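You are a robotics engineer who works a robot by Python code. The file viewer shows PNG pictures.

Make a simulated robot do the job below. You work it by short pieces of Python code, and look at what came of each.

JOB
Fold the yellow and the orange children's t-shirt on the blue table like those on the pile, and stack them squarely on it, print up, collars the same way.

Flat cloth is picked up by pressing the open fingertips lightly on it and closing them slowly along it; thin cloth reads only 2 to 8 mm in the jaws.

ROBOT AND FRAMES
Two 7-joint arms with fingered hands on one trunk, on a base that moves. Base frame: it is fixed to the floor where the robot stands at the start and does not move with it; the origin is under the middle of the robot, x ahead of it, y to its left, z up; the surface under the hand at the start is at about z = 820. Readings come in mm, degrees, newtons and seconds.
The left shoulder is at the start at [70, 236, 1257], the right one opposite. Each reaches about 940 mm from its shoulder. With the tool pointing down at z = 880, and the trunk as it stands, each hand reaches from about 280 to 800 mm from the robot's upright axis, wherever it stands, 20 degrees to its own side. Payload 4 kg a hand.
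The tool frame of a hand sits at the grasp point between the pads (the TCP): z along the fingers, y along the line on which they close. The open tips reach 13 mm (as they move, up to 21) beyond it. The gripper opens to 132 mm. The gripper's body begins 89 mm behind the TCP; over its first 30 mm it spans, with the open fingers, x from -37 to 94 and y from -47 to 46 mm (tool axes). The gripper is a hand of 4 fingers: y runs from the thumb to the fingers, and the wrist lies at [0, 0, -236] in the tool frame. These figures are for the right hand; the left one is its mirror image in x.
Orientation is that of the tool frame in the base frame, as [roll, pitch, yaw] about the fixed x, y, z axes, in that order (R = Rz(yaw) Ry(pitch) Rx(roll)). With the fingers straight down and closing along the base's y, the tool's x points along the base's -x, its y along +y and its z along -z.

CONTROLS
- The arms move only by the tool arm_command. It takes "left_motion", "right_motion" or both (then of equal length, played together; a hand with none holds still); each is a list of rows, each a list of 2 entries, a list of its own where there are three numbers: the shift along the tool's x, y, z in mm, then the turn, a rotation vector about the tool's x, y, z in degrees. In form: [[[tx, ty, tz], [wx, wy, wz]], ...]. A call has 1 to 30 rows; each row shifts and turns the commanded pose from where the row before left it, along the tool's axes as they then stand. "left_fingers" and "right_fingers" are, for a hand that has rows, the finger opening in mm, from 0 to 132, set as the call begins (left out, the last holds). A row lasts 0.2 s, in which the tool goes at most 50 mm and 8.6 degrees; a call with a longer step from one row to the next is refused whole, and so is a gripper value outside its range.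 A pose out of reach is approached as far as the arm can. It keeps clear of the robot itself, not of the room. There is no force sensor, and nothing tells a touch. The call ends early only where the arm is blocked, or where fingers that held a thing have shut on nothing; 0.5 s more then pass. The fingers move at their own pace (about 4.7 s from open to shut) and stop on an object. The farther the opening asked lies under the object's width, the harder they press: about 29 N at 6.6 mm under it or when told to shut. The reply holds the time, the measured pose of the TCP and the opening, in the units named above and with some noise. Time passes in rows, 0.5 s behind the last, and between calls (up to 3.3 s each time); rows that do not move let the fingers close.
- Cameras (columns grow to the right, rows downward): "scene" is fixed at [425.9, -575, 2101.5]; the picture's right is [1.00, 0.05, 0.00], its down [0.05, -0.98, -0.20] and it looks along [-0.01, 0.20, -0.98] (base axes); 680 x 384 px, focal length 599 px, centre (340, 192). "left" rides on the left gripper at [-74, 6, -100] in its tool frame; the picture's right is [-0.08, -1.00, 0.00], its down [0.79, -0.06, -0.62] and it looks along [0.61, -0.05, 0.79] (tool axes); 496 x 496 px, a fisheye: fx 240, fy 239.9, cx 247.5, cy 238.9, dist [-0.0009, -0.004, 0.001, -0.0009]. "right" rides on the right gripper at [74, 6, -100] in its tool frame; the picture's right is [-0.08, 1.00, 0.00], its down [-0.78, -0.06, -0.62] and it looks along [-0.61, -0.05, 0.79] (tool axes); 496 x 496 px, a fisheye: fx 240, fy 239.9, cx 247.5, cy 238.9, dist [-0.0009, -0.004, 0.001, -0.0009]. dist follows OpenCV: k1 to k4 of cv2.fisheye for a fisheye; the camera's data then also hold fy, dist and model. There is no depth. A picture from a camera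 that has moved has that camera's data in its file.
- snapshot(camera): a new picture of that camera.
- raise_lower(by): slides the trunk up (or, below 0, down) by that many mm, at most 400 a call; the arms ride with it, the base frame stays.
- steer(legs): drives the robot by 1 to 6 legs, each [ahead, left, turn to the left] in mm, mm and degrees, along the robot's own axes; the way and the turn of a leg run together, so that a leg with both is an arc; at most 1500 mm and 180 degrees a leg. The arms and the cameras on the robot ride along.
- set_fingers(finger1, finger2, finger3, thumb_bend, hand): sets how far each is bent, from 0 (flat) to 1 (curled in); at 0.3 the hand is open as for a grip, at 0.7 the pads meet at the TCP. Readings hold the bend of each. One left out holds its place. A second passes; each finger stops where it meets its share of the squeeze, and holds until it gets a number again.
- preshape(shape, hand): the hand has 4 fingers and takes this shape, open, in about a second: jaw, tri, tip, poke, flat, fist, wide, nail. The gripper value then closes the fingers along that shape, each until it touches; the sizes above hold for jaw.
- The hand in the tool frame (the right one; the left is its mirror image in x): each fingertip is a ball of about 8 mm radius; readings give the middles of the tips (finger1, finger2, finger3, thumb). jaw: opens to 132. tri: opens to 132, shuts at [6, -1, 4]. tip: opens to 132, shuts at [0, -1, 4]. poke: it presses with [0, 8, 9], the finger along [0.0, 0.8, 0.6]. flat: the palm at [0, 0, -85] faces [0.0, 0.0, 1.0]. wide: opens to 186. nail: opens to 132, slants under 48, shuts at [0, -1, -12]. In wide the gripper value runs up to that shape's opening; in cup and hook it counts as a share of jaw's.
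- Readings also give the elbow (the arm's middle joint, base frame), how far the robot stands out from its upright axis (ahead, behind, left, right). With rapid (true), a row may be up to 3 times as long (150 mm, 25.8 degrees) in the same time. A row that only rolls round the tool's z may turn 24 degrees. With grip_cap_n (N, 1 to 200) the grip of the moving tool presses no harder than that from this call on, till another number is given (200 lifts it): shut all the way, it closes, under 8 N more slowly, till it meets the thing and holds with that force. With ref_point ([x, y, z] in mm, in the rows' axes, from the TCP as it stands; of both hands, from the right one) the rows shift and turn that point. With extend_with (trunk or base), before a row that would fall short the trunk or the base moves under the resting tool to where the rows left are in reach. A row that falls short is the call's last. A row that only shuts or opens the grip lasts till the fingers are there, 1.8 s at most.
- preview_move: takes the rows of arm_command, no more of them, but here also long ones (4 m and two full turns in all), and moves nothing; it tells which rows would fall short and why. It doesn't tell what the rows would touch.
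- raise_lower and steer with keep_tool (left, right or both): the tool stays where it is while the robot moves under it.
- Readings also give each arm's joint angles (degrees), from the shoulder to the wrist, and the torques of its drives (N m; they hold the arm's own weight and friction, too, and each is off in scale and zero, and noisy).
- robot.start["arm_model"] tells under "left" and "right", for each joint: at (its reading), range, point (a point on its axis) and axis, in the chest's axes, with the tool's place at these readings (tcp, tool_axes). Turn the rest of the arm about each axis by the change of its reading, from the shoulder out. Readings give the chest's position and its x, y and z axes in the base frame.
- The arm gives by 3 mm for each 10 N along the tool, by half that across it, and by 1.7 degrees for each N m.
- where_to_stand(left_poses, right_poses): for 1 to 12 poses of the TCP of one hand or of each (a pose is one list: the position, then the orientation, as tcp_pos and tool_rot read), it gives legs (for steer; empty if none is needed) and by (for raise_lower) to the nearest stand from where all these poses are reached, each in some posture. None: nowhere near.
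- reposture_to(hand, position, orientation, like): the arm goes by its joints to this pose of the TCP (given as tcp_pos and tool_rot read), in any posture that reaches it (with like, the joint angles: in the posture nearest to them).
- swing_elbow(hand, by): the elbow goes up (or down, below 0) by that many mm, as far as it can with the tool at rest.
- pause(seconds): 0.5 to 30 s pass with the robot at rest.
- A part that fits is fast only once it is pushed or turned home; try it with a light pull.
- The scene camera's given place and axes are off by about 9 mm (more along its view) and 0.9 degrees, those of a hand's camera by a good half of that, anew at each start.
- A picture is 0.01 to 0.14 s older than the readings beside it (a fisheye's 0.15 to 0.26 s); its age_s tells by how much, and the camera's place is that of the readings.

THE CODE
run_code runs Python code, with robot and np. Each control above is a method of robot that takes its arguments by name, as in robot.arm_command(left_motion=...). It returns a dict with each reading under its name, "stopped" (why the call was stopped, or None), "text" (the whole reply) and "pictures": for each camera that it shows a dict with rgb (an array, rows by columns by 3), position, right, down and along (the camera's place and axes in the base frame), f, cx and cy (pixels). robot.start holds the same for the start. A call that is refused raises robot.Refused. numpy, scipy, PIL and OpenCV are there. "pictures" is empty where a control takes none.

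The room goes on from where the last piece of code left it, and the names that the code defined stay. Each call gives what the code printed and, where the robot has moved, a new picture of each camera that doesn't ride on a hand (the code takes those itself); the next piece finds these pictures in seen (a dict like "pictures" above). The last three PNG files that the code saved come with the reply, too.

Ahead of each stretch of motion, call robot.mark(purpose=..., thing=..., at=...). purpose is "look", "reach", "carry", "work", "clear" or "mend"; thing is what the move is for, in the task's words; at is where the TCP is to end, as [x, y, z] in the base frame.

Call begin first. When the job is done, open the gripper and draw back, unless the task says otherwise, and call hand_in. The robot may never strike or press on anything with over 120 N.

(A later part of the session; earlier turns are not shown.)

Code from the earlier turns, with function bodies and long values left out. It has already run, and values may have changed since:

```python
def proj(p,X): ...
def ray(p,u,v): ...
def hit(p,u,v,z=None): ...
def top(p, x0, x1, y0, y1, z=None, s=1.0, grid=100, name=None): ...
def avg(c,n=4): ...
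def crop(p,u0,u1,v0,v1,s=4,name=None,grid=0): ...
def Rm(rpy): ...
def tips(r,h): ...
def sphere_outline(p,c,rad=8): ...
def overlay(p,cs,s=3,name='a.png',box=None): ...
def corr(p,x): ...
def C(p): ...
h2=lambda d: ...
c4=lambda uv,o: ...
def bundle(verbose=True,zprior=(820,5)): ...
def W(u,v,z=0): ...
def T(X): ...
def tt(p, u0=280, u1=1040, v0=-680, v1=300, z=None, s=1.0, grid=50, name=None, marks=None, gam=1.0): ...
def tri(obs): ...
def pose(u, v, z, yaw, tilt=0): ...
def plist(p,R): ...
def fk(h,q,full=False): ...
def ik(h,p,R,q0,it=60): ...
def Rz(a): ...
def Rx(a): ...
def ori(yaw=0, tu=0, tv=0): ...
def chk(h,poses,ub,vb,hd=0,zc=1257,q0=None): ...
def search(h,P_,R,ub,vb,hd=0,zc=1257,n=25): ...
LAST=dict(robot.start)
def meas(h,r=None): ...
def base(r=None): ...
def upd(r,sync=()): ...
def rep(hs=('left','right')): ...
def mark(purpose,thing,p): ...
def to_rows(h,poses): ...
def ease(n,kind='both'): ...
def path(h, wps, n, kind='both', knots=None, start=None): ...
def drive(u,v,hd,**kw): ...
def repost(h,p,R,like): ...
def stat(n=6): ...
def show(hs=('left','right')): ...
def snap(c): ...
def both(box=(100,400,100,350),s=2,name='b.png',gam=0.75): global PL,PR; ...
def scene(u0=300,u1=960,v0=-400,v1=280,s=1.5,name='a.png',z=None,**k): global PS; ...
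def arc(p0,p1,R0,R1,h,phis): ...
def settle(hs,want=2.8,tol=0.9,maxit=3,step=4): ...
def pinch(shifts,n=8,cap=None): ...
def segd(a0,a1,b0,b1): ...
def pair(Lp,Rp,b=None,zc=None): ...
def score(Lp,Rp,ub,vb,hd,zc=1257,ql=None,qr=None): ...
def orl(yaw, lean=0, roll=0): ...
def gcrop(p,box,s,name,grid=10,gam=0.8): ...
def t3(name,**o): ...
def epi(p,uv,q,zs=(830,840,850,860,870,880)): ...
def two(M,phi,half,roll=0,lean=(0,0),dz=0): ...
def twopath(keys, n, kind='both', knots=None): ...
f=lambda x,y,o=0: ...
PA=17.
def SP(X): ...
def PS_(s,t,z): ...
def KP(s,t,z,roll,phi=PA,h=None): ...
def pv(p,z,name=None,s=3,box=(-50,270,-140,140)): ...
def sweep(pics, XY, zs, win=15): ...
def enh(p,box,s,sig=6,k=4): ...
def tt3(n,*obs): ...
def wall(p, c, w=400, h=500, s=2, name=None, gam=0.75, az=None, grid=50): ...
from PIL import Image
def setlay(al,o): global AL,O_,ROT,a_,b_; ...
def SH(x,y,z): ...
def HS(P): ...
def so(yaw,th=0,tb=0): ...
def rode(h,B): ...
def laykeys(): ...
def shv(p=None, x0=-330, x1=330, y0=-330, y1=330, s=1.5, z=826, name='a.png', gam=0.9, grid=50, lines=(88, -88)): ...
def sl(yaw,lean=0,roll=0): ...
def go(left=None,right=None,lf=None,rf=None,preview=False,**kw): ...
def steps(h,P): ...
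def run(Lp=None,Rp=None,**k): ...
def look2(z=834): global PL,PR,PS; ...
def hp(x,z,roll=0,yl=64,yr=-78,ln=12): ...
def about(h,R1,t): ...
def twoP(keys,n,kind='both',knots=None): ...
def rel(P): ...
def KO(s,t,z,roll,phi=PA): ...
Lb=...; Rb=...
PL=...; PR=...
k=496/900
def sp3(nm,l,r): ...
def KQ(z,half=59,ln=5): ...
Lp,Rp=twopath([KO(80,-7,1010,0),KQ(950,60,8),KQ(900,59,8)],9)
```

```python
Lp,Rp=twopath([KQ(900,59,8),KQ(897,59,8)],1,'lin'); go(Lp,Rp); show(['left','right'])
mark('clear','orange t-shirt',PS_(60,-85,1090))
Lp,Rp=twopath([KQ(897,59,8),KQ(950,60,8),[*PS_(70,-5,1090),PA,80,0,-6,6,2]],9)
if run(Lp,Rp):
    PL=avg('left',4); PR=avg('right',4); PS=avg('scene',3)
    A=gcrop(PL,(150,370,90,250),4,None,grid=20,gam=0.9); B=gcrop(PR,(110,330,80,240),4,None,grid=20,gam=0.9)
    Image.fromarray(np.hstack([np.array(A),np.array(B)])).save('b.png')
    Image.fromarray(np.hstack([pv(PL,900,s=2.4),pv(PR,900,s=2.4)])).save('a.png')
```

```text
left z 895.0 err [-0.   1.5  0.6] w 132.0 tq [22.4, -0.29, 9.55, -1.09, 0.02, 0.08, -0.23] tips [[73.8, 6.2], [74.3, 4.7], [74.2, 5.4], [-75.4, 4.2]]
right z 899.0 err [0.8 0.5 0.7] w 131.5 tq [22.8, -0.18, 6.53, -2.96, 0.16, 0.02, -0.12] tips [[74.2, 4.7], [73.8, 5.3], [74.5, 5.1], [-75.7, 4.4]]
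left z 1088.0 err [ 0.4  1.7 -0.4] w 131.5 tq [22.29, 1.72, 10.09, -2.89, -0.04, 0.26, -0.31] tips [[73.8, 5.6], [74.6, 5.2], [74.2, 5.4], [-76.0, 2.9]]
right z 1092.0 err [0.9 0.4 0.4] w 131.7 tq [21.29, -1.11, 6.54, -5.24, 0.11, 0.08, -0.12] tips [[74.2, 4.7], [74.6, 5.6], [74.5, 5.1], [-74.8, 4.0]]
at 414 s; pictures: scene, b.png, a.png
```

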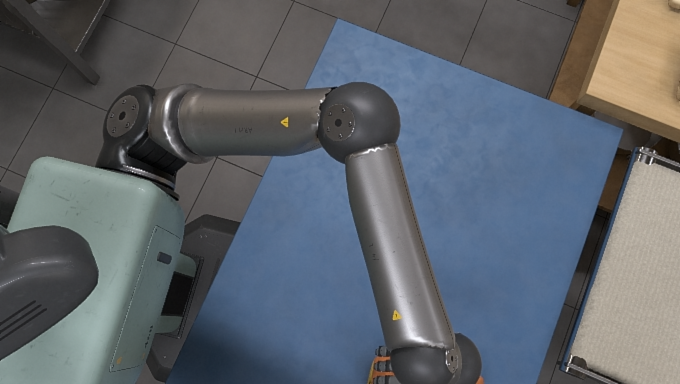

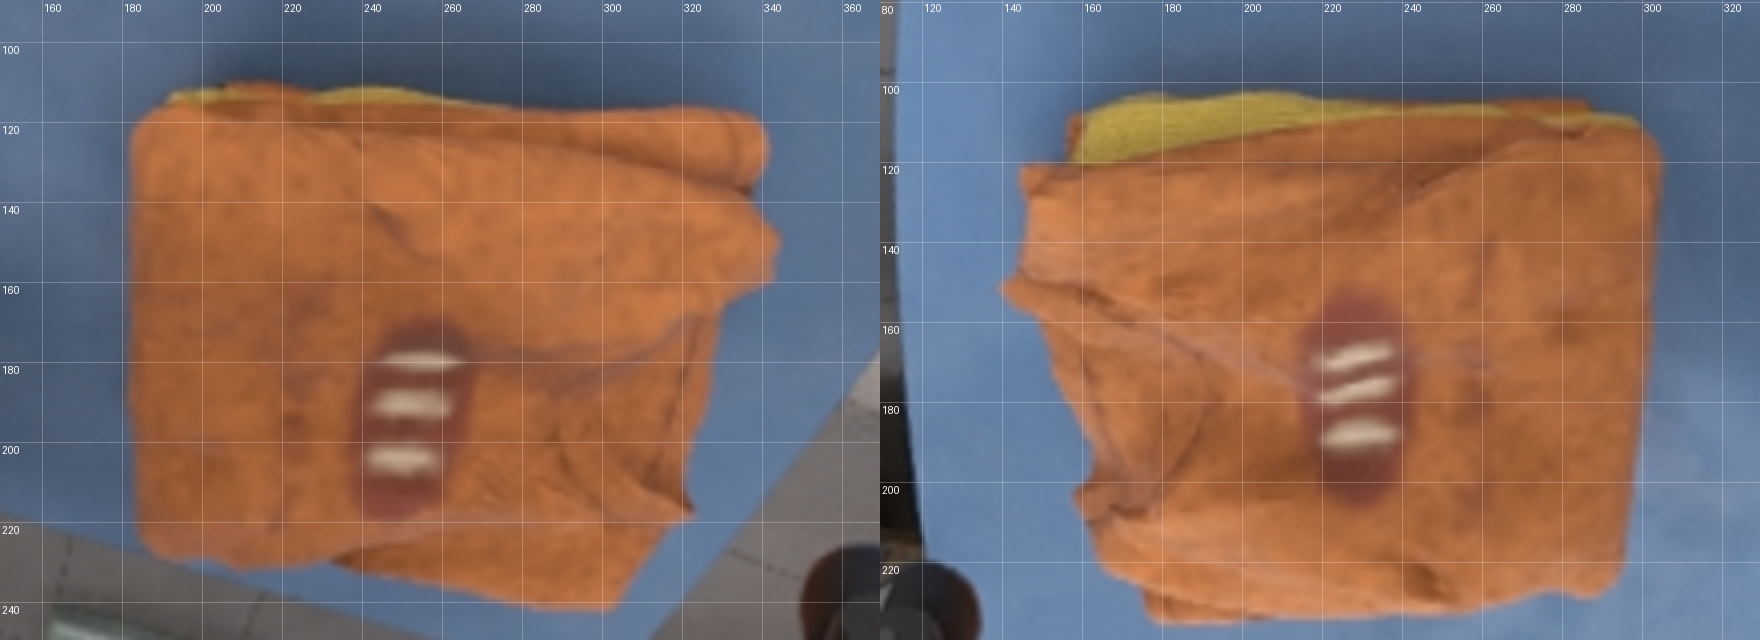

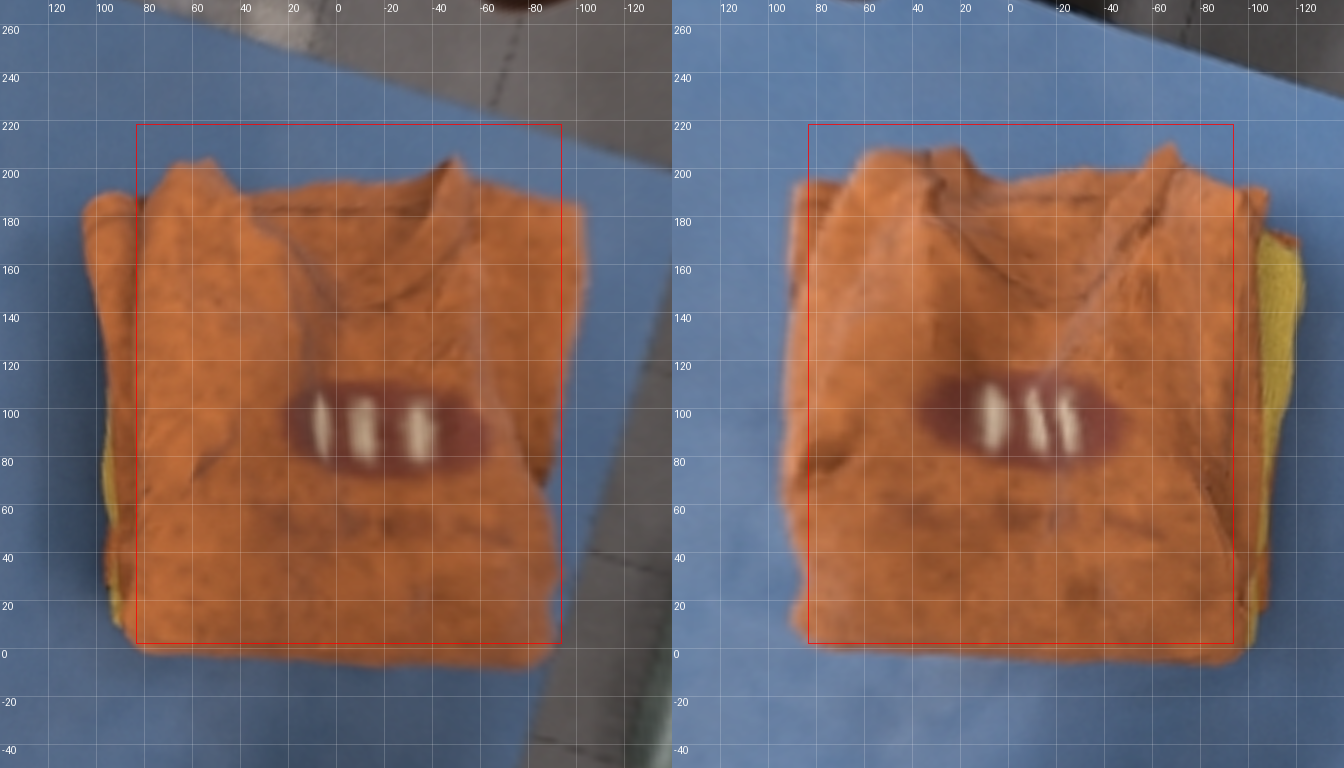

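```python
def sp4(nm,l,r):
    X,e=tri([(PL,l),(PR,r)]); print(nm,SP(T(X)).round(0),e)
sp4('stripe L',(254,179.5),(229,188)); sp4('stripe R',(250,204.5),(228,168))
sp4('collar R',(323,218),(139,151.5)); sp4('collar L',(343,160),(158,203))
sp4('hem L',(340,120),(178,235)); sp4('hem R',(302,242),(144.5,121))
sp4('fold L',(184,121),(292,227)); sp4('fold R',(186,227),(303,115))
sp4('neck',(288,196),(193,180))
for nm,xy,z in [('yellow shoulder',(165,107),875),('yellow shoulder2',(175,103.5),872),('yellow side',(205,102.5),868),('bottom ref far',(157,109),830),('bottom ref near',(286,105),830),('top ref near',(299,110),848)]:
    print(nm,SP(T(hit(C(PR),*xy,z))).round(0))
for nm,xy,z in [('yellow L',(245,111),868),('bottom ref near',(206,110.5),830),('top ref near',(192,113),848)]:
    print(nm,SP(T(hit(C(PL),*xy,z))).round(0))
```

```text
stripe L [ 94.   6. 900.] [2.6, 2.6]
stripe R [ 91. -30. 908.] [1.9, 1.9]
collar R [216. -63. 883.] [3.2, 3.2]
collar L [222.  39. 869.] [1.8, 1.8]
hem L [196. 101. 884.] [4.2, 4.2]
hem R [ 189. -108.  895.] [3.6, 3.6]
fold L [  3.  83. 904.] [1.9, 1.9]
fold R [ -7. -92. 893.] [1.1, 1.1]
neck [143. -14. 902.] [1.6, 1.6]
yellow shoulder [ 169. -117.  875.]
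yellow shoulder2 [ 155. -118.  872.]
yellow side [ 116. -112.  868.]
bottom ref far [ 197. -108.  830.]
bottom ref near [  6. -92. 830.]
top ref near [-10. -88. 848.]
yellow L [ 72.  90. 868.]
bottom ref near [ 16.  79. 830.]
top ref near [ -1.  79. 848.]
at 414 s; pictures: none, as the robot has not moved
```

```python
upd(robot.preshape(shape='flat',hand='left')); upd(robot.preshape(shape='flat',hand='right'))
print(LAST['left_fingertips'],LAST['right_fingertips'])
mark('reach','stack of t-shirts',PS_(163,-185,874))
RLs=orl(PA+180,0,0); RRs=orl(PA,0,0)
n=17
Lp=path('left',[(PS_(140,165,1000),orl(PA+165,0,0)),(PS_(163,172,930),RLs)],n)
Rp=path('right',[(PS_(140,-178,1004),orl(PA+15,0,0)),(PS_(163,-188,934),RRs)],n)
if run(Lp,Rp):
    PL=avg('left',2); PR=avg('right',2); PS=avg('scene',2)
    Image.fromarray(np.hstack([PL['rgb'],PR['rgb']])).resize((1800,900),Image.LANCZOS).save('b.png')
```

```text
[[-22.8, 9.0, 14.5], [-0.3, 33.2, 17.4], [22.6, 10.2, 14.8], [0.1, 21.5, 0.2]] [[23.3, 11.6, 14.8], [0.5, 30.0, 15.3], [-23.1, 16.8, 15.5], [0.6, 20.7, 1.9]]
left z 930.0 err [ 0.6  2.2 -0.6] w 126.1 tq [25.27, 0.22, 9.34, -1.49, -0.24, 0.18, -0.3] tips [[9.0, 14.5], [32.1, 15.9], [10.2, 14.8], [23.7, -4.9]]
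right z 934.0 err [ 1.2  0.1 -0.1] w 0.0 tq [26.91, -0.17, 4.81, -4.89, 0.05, 0.04, -0.14] tips [[9.4, 14.1], [31.5, 15.3], [9.3, 13.9], [22.4, -3.8]]
at 420 s; pictures: scene, b.png
```

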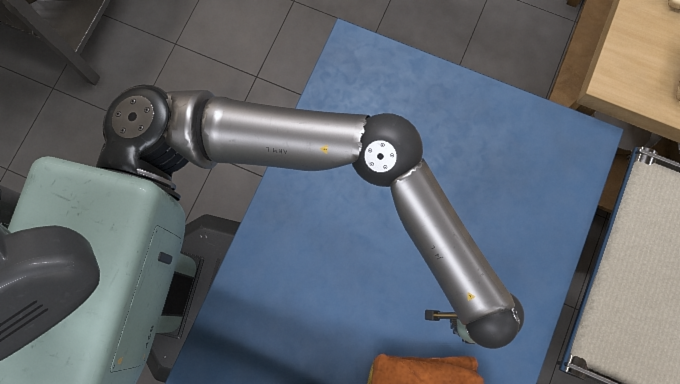

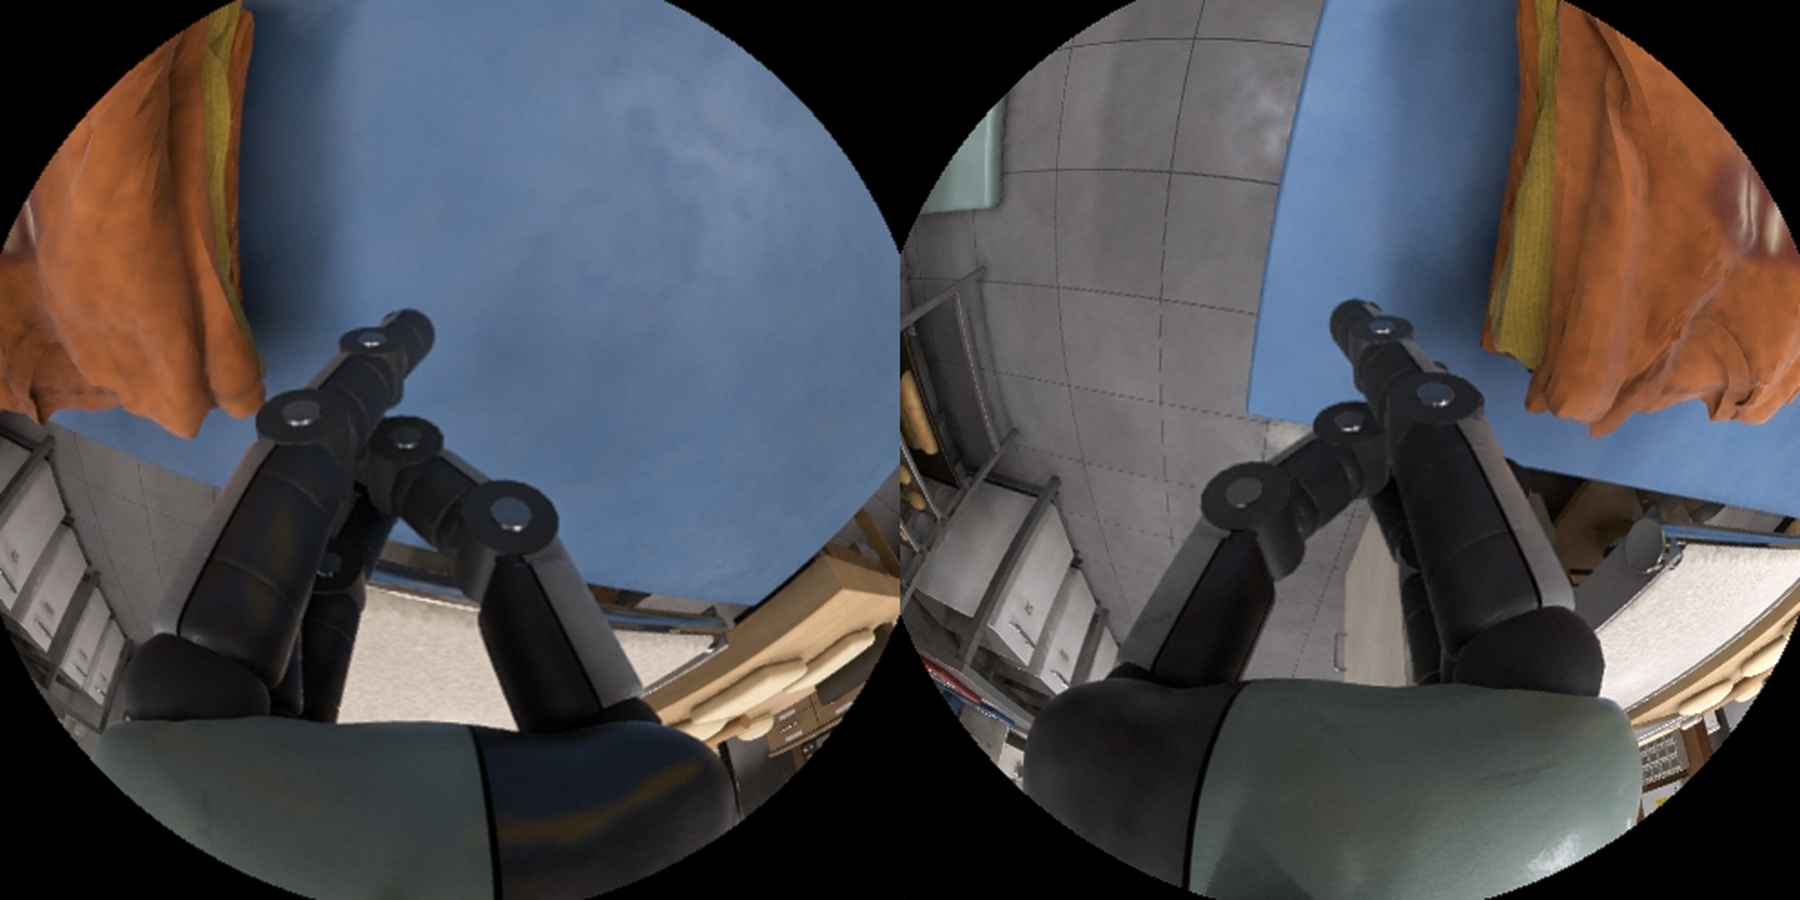

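```python
PL=avg('left',4); PR=avg('right',4); PSn=avg('scene',4)
from PIL import Image
Image.fromarray(PL['rgb'].astype(np.uint8)).resize((992,992),Image.LANCZOS).save('L.png')
Image.fromarray(PR['rgb'].astype(np.uint8)).resize((992,992),Image.LANCZOS).save('R.png')
Image.fromarray(PSn['rgb'].astype(np.uint8)).resize((1360,768),Image.LANCZOS).save('S.png')
```

```text
at 420 s; pictures: L.png, R.png, S.png
```

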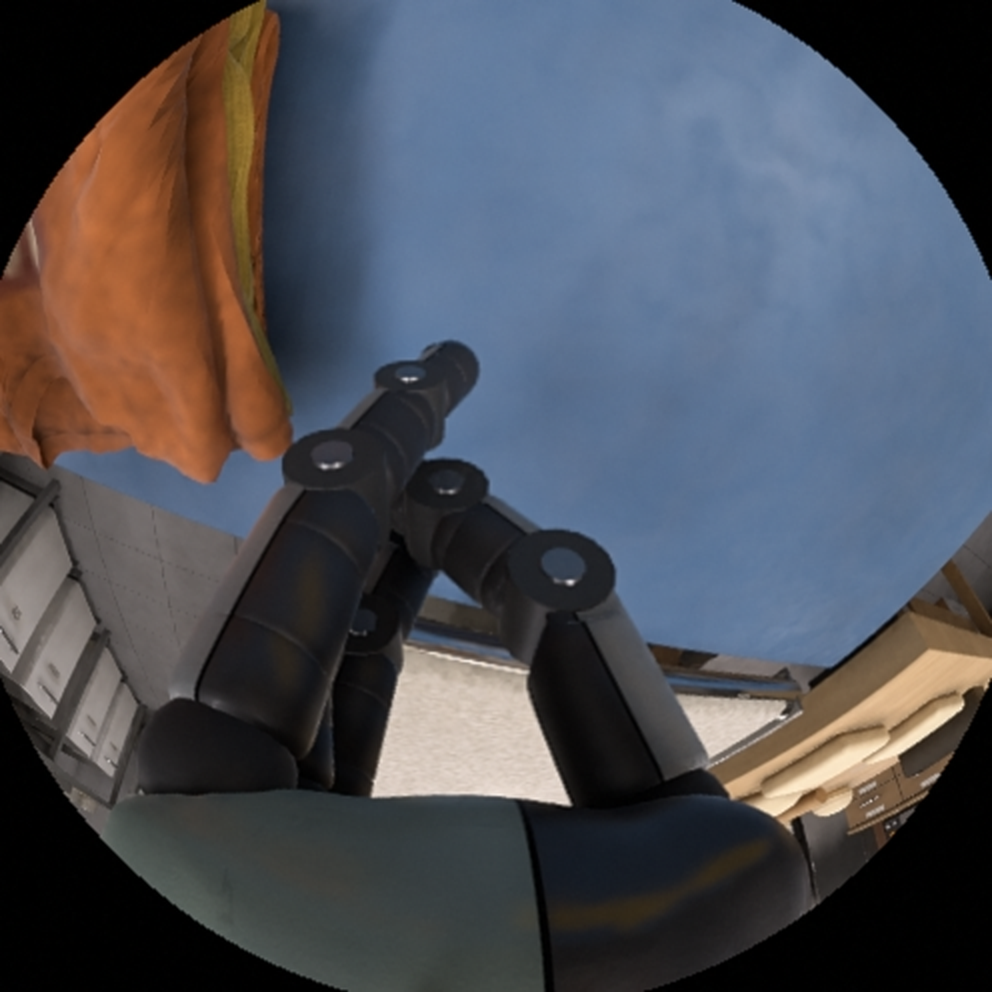

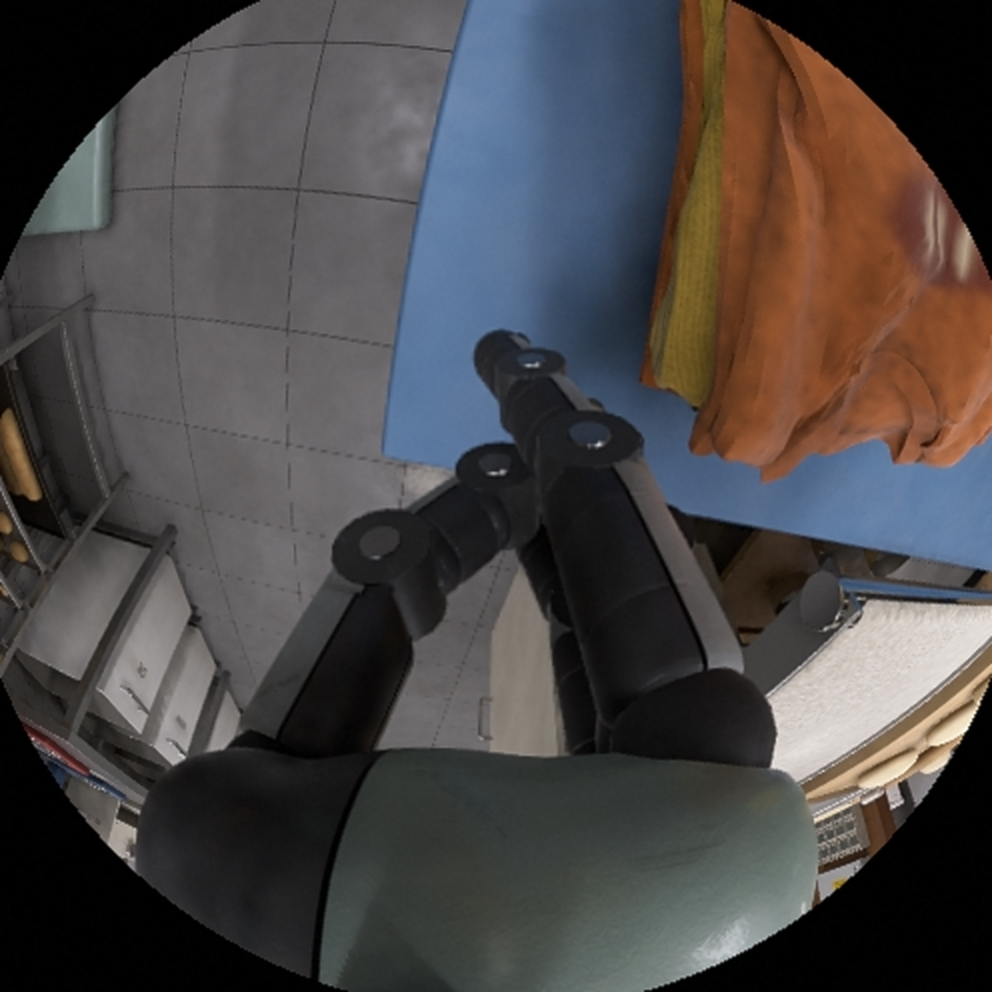

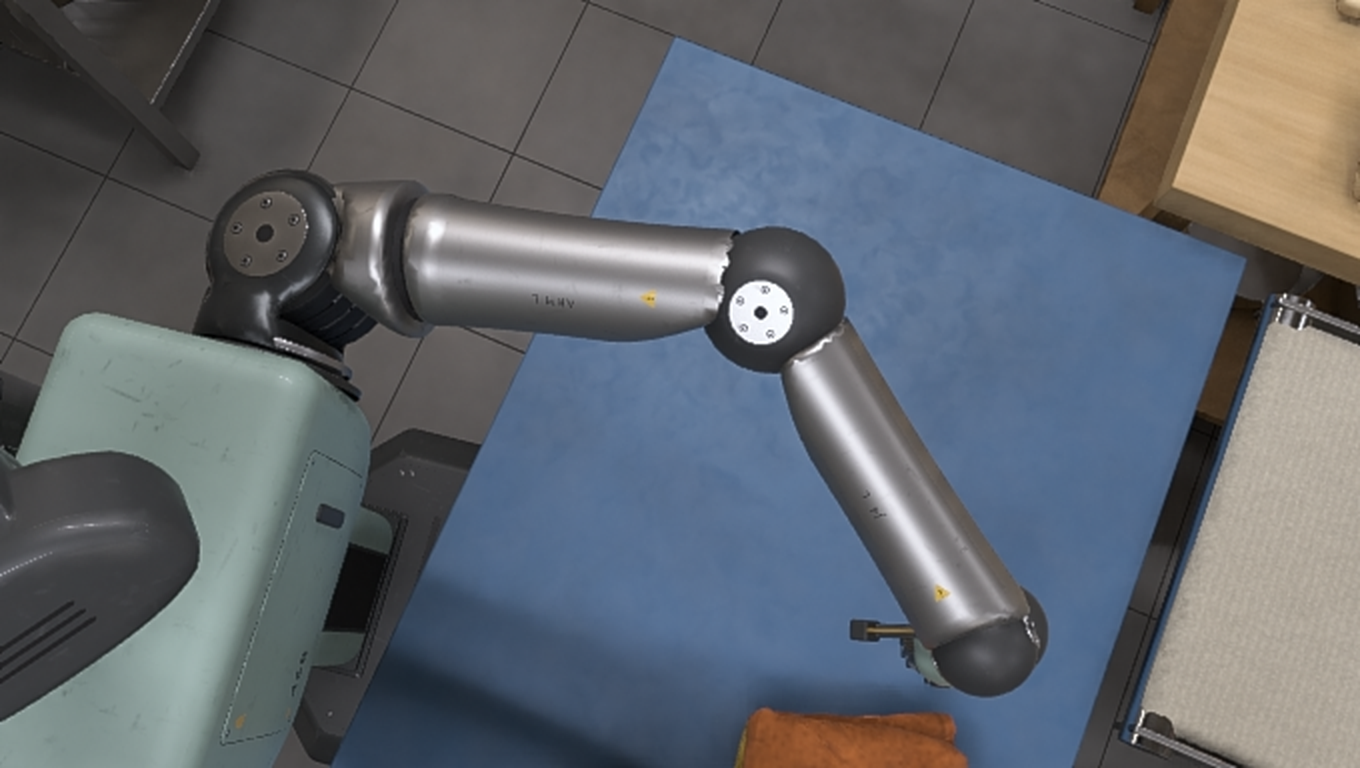

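```python
mark('reach','yellow and orange t-shirt',PS_(186,180,867))
for h in ('left','right'):
    r=robot.preshape(shape='jaw',hand=h); upd(r) if False else None
print(r['text'][:1500])
```

```text
t: 422.1
left_tcp_pos: [654.7, -546.9, 929.4]
left_tool_rot: [-179.8, 0.1, -3.6]
left_width: 132.0
left_shape: jaw
left_bend: [0.3, 0.29, 0.3, 0.29]
left_fingertips: [[-22.7, 73.8, 5.1], [0.0, 75.3, 6.4], [23.0, 74.4, 4.6], [0.4, -76.0, 4.2]]
left_joint angles: [102.6, 10.1, -119.2, 66.2, -69.9, 21.8, 64.9]
left_joint torques: [25.13, 0.12, 9.26, -0.67, -0.26, 0.19, -0.24]
left_elbow: [465.0, -335.9, 1319.0]
right_tcp_pos: [631.9, -908.3, 933.8]
right_tool_rot: [-179.9, -0.1, 176.6]
right_width: 132.0
right_shape: jaw
right_bend: [0.32, 0.27, 0.32, 0.24]
right_fingertips: [[23.2, 66.0, 10.2], [0.5, 75.6, 6.6], [-22.7, 69.6, 6.5], [-0.2, -71.4, 6.8]]
right_joint angles: [100.4, 18.0, -123.0, 49.6, -72.9, 26.4, 24.5]
right_joint torques: [26.83, 0.26, 4.97, -4.33, 0.06, -0.02, -0.06]
right_elbow: [341.1, -910.0, 1303.0]
trunk travel left (down, up): [-738.0, 202.0]
robot x, y, heading: [7.4, -519.6, -11.6]
stands out: [740.0, 290.0, 350.0, 400.0]
chest position: [13.2, -518.5, 1258.4]
chest axes: [[0.9794, -0.2019, -0.0048], [0.2019, 0.9794, 0.0005], [0.0046, -0.0014, 1.0]]
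at 422 s; pictures: scene
```

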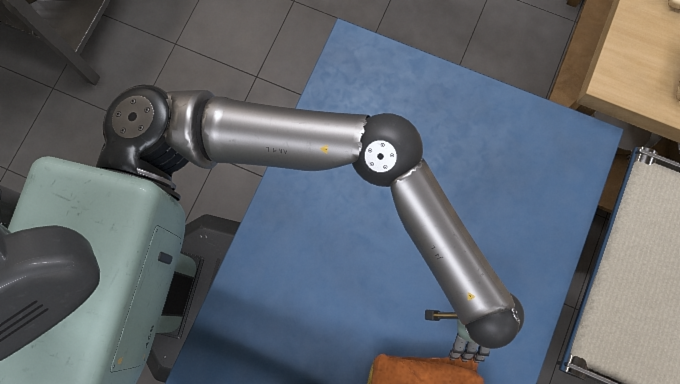

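```python
upd(r)
mark('reach','yellow and orange t-shirt',PS_(186,182,867))
Lp=path('left',[(PS_(180,184,912),None),(PS_(186,182,867),None)],9)
Rp=path('right',[(PS_(180,-201,916),None),(PS_(186,-199,869),None)],9)
ok=run(Lp,Rp,lf=84,rf=84)
PL=avg('left',4); PR=avg('right',4)
Image.fromarray(PL['rgb']).resize((992,992),Image.LANCZOS).save('L.png')
Image.fromarray(PR['rgb']).resize((992,992),Image.LANCZOS).save('R.png')
```

```text
left z 867.0 err [ 1.2  1.9 -0.5] w 83.0 tq [25.13, -0.98, 7.64, -2.0, -0.26, 0.22, -0.27] tips [[49.6, 5.1], [49.3, 5.2], [49.9, 5.1], [-52.6, 4.6]]
right z 869.0 err [1.1 0.5 0.8] w 82.3 tq [28.01, 0.94, 2.32, -5.89, -0.02, -0.04, -0.08] tips [[49.7, 4.8], [50.1, 4.9], [50.6, 5.2], [-51.1, 3.5]]
at 425 s; pictures: scene, L.png, R.png
```

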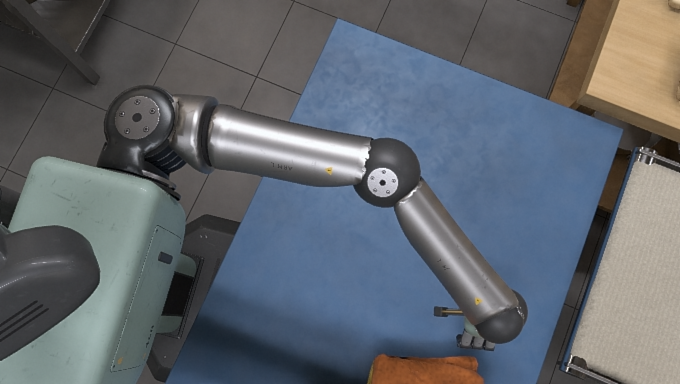

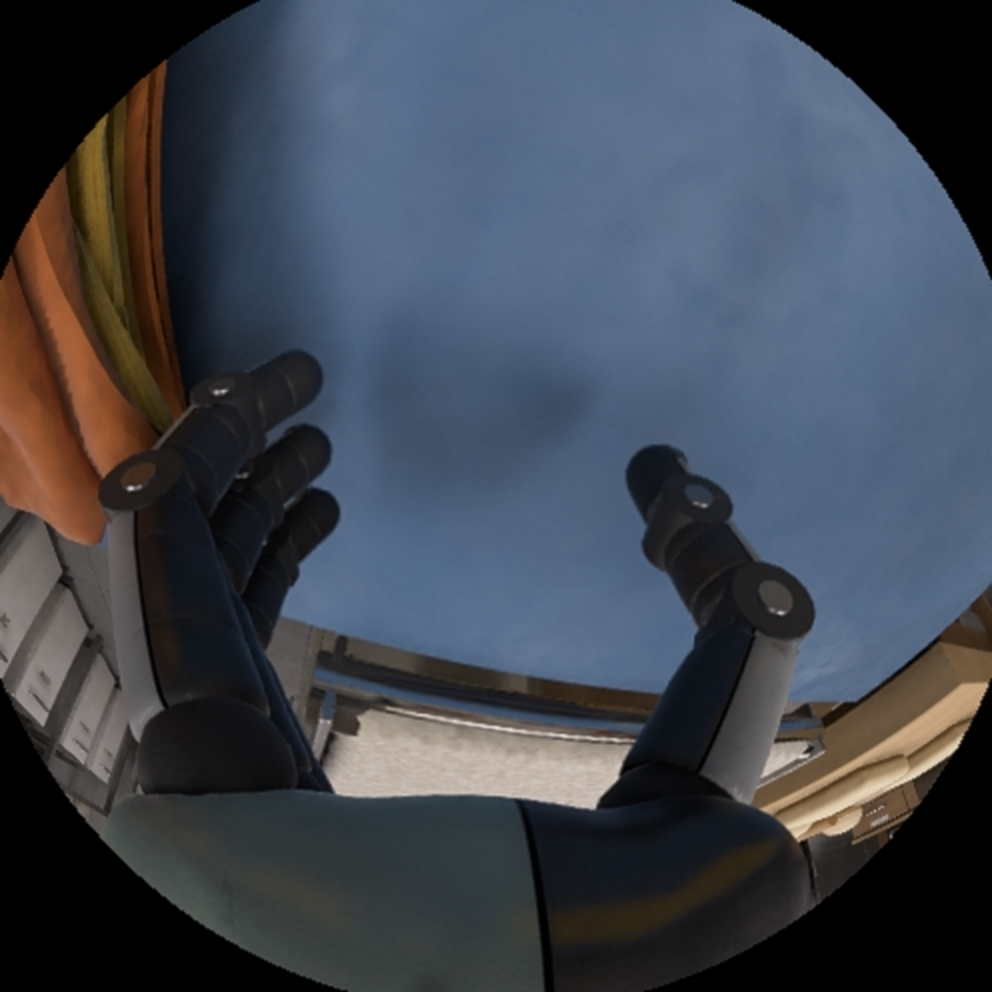

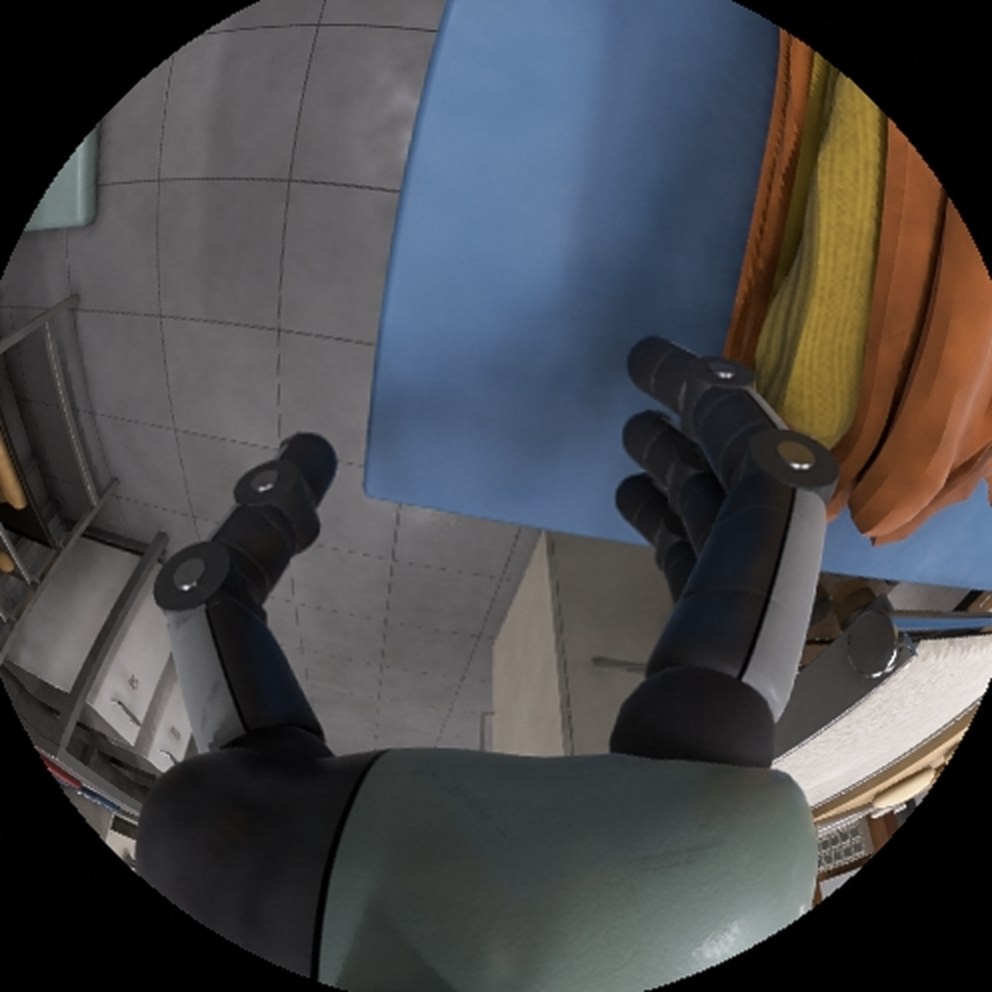

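```python
def toolray(h,px):
    sg=1 if h=='right' else -1
    p=PR if h=='right' else PL
    cam=np.array([74*sg,6,-100.]); 
    right=np.array([-0.08,1,0]) if h=='right' else np.array([-0.08,-1,0.])
    down=np.array([-0.78,-0.06,-0.62]) if h=='right' else np.array([0.79,-0.06,-0.62])
    al=np.array([-0.61,-0.05,0.79]) if h=='right' else np.array([0.61,-0.05,0.79])
    x=((px[0]+.5)/2-.5-247.5)/240; y=((px[1]+.5)/2-.5-238.9)/240; th=np.hypot(x,y)
    d=np.sin(th)*(x*right+y*down)/th+np.cos(th)*al
    return cam,d,sg
for h,pts in (('left',dict(tip=((296,378),23),dip=((219,392),31),pip=((137,479),32))),('right',dict(tip=((655,365),23),dip=((725,372),31),pip=((794,455),32)))):
    for k,(px,xx) in pts.items():
        c,d,sg=toolray(h,px); t=(sg*xx-c[0])/d[0]; print(h,k,(c+t*d).round(1))
```

```text
left tip [-23.   50.9   1.4]
left dip [-31.   59.3 -21.2]
left pip [-32.   59.7 -51.7]
right tip [23.  42.5  8.8]
right dip [ 31.   51.9 -12.3]
right pip [ 32.   51.2 -44.5]
at 425 s; pictures: none, as the robot has not moved
```

```python
mark('work','yellow and orange t-shirt',PS_(186,147,847))
Lp=path('left',[(PS_(186,175,850),None),(PS_(186,165,847),None),(PS_(186,147,847),None)],11)
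Rp=path('right',[(PS_(186,-193,851),None),(PS_(186,-185,848),None),(PS_(186,-170,848),None)],11)
ok=run(Lp,Rp)
PL=avg('left',4); PR=avg('right',4)
Image.fromarray(PL['rgb']).resize((992,992),Image.LANCZOS).save('L.png')
Image.fromarray(PR['rgb']).resize((992,992),Image.LANCZOS).save('R.png')
```

```text
left z 847.0 err [1.7 2.1 0.1] w 83.0 tq [24.93, -1.94, 8.63, -1.56, 0.22, 0.21, -0.12] tips [[49.6, 5.1], [49.3, 5.2], [49.9, 5.1], [-52.6, 4.6]]
right z 848.0 err [ 0.8 -1.3  0.9] w 81.9 tq [25.62, -1.07, 3.26, -4.52, 0.17, 0.67, -0.13] tips [[48.8, 4.5], [49.3, 4.4], [50.6, 5.2], [-51.1, 3.5]]
at 428 s; pictures: scene, L.png, R.png
```

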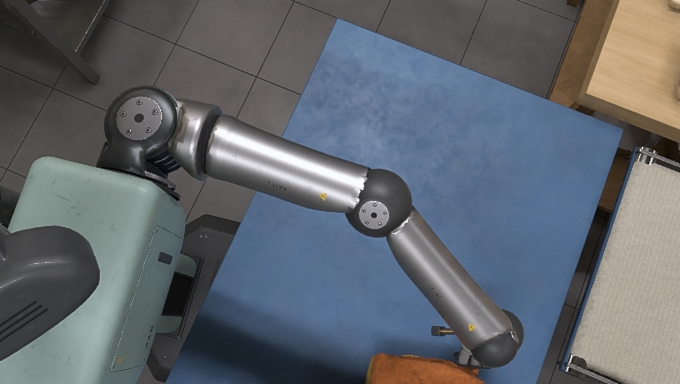

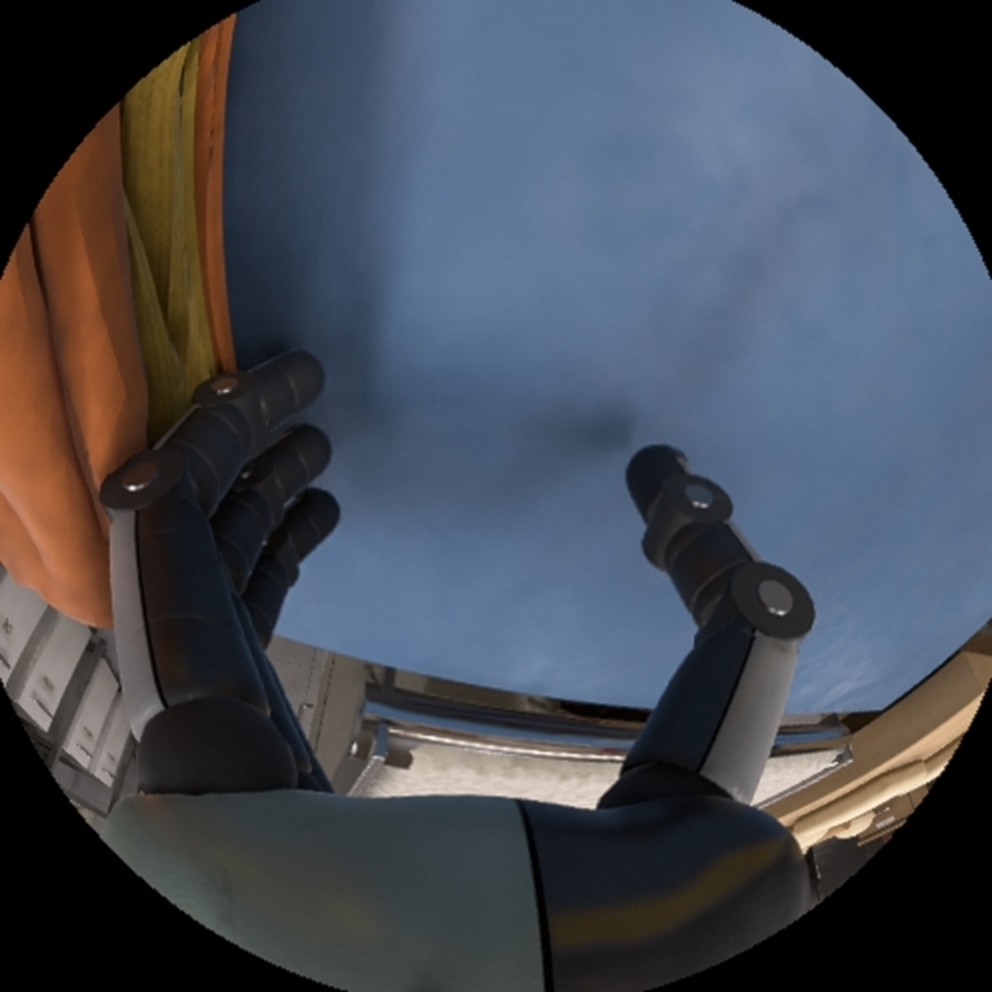

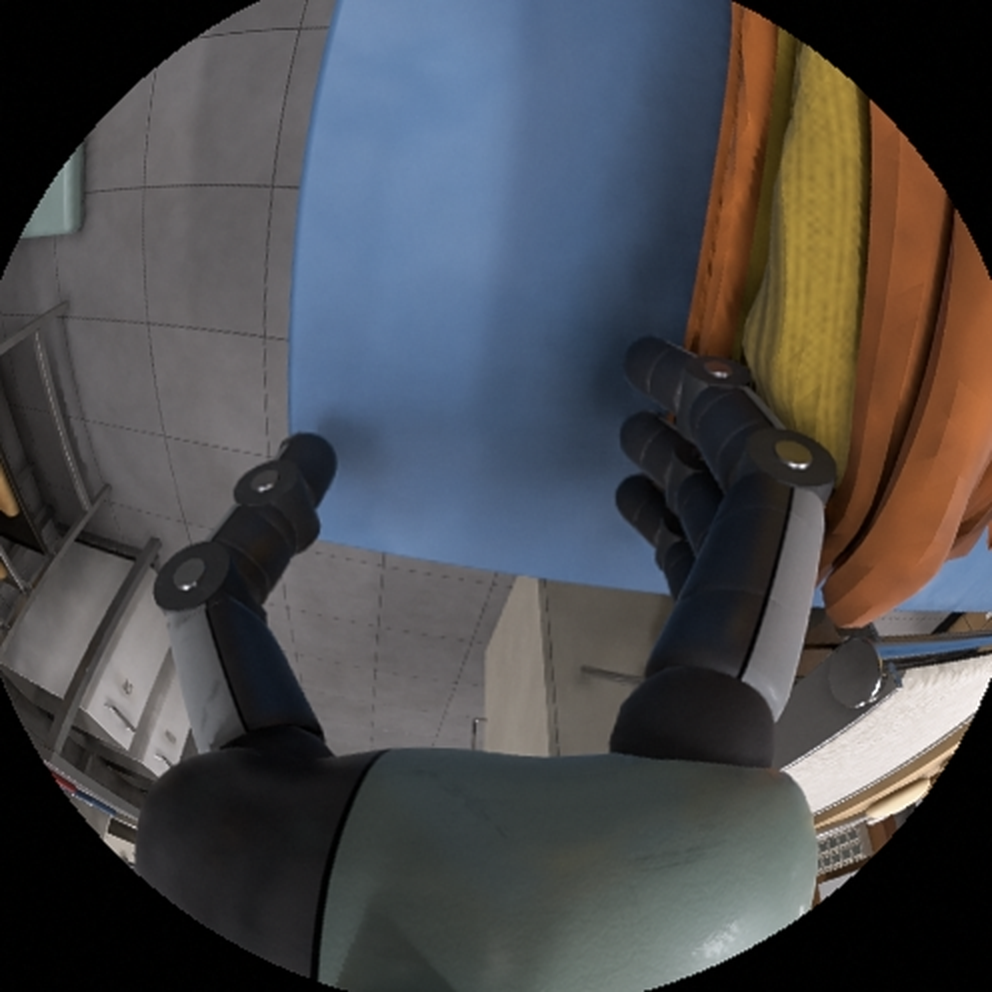

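```python
mark('clear','yellow and orange t-shirt',PS_(90,178,1010))
Lp=path('left',[(PS_(186,172,850),None),(PS_(180,184,900),None),(PS_(90,178,1010),None)],12,knots=[0,.2,.42,1])
Rp=path('right',[(PS_(186,-192,851),None),(PS_(180,-202,900),None),(PS_(90,-192,1010),None)],12,knots=[0,.2,.42,1])
ok=run(Lp,Rp)
PL=avg('left',4); PR=avg('right',4)
Image.fromarray(PL['rgb']).resize((992,992),Image.LANCZOS).save('L.png')
Image.fromarray(PR['rgb']).resize((992,992),Image.LANCZOS).save('R.png')
Image.fromarray(np.hstack([pv(PL,893),pv(PR,893)])).save('V.png')
```

```text
left z 1010.0 err [-0.2  1.4  0.8] w 83.8 tq [22.71, -0.14, 9.67, -1.86, -0.2, 0.2, -0.33] tips [[49.7, 4.4], [49.3, 5.2], [49.9, 5.1], [-52.6, 4.6]]
right z 1010.0 err [-1.8 -0.8  0.8] w 84.1 tq [22.65, -2.0, 6.86, -4.54, 0.11, 0.08, -0.13] tips [[51.0, 4.9], [50.1, 4.9], [50.6, 5.2], [-51.1, 3.5]]
at 431 s; pictures: scene, L.png, R.png, V.png
```

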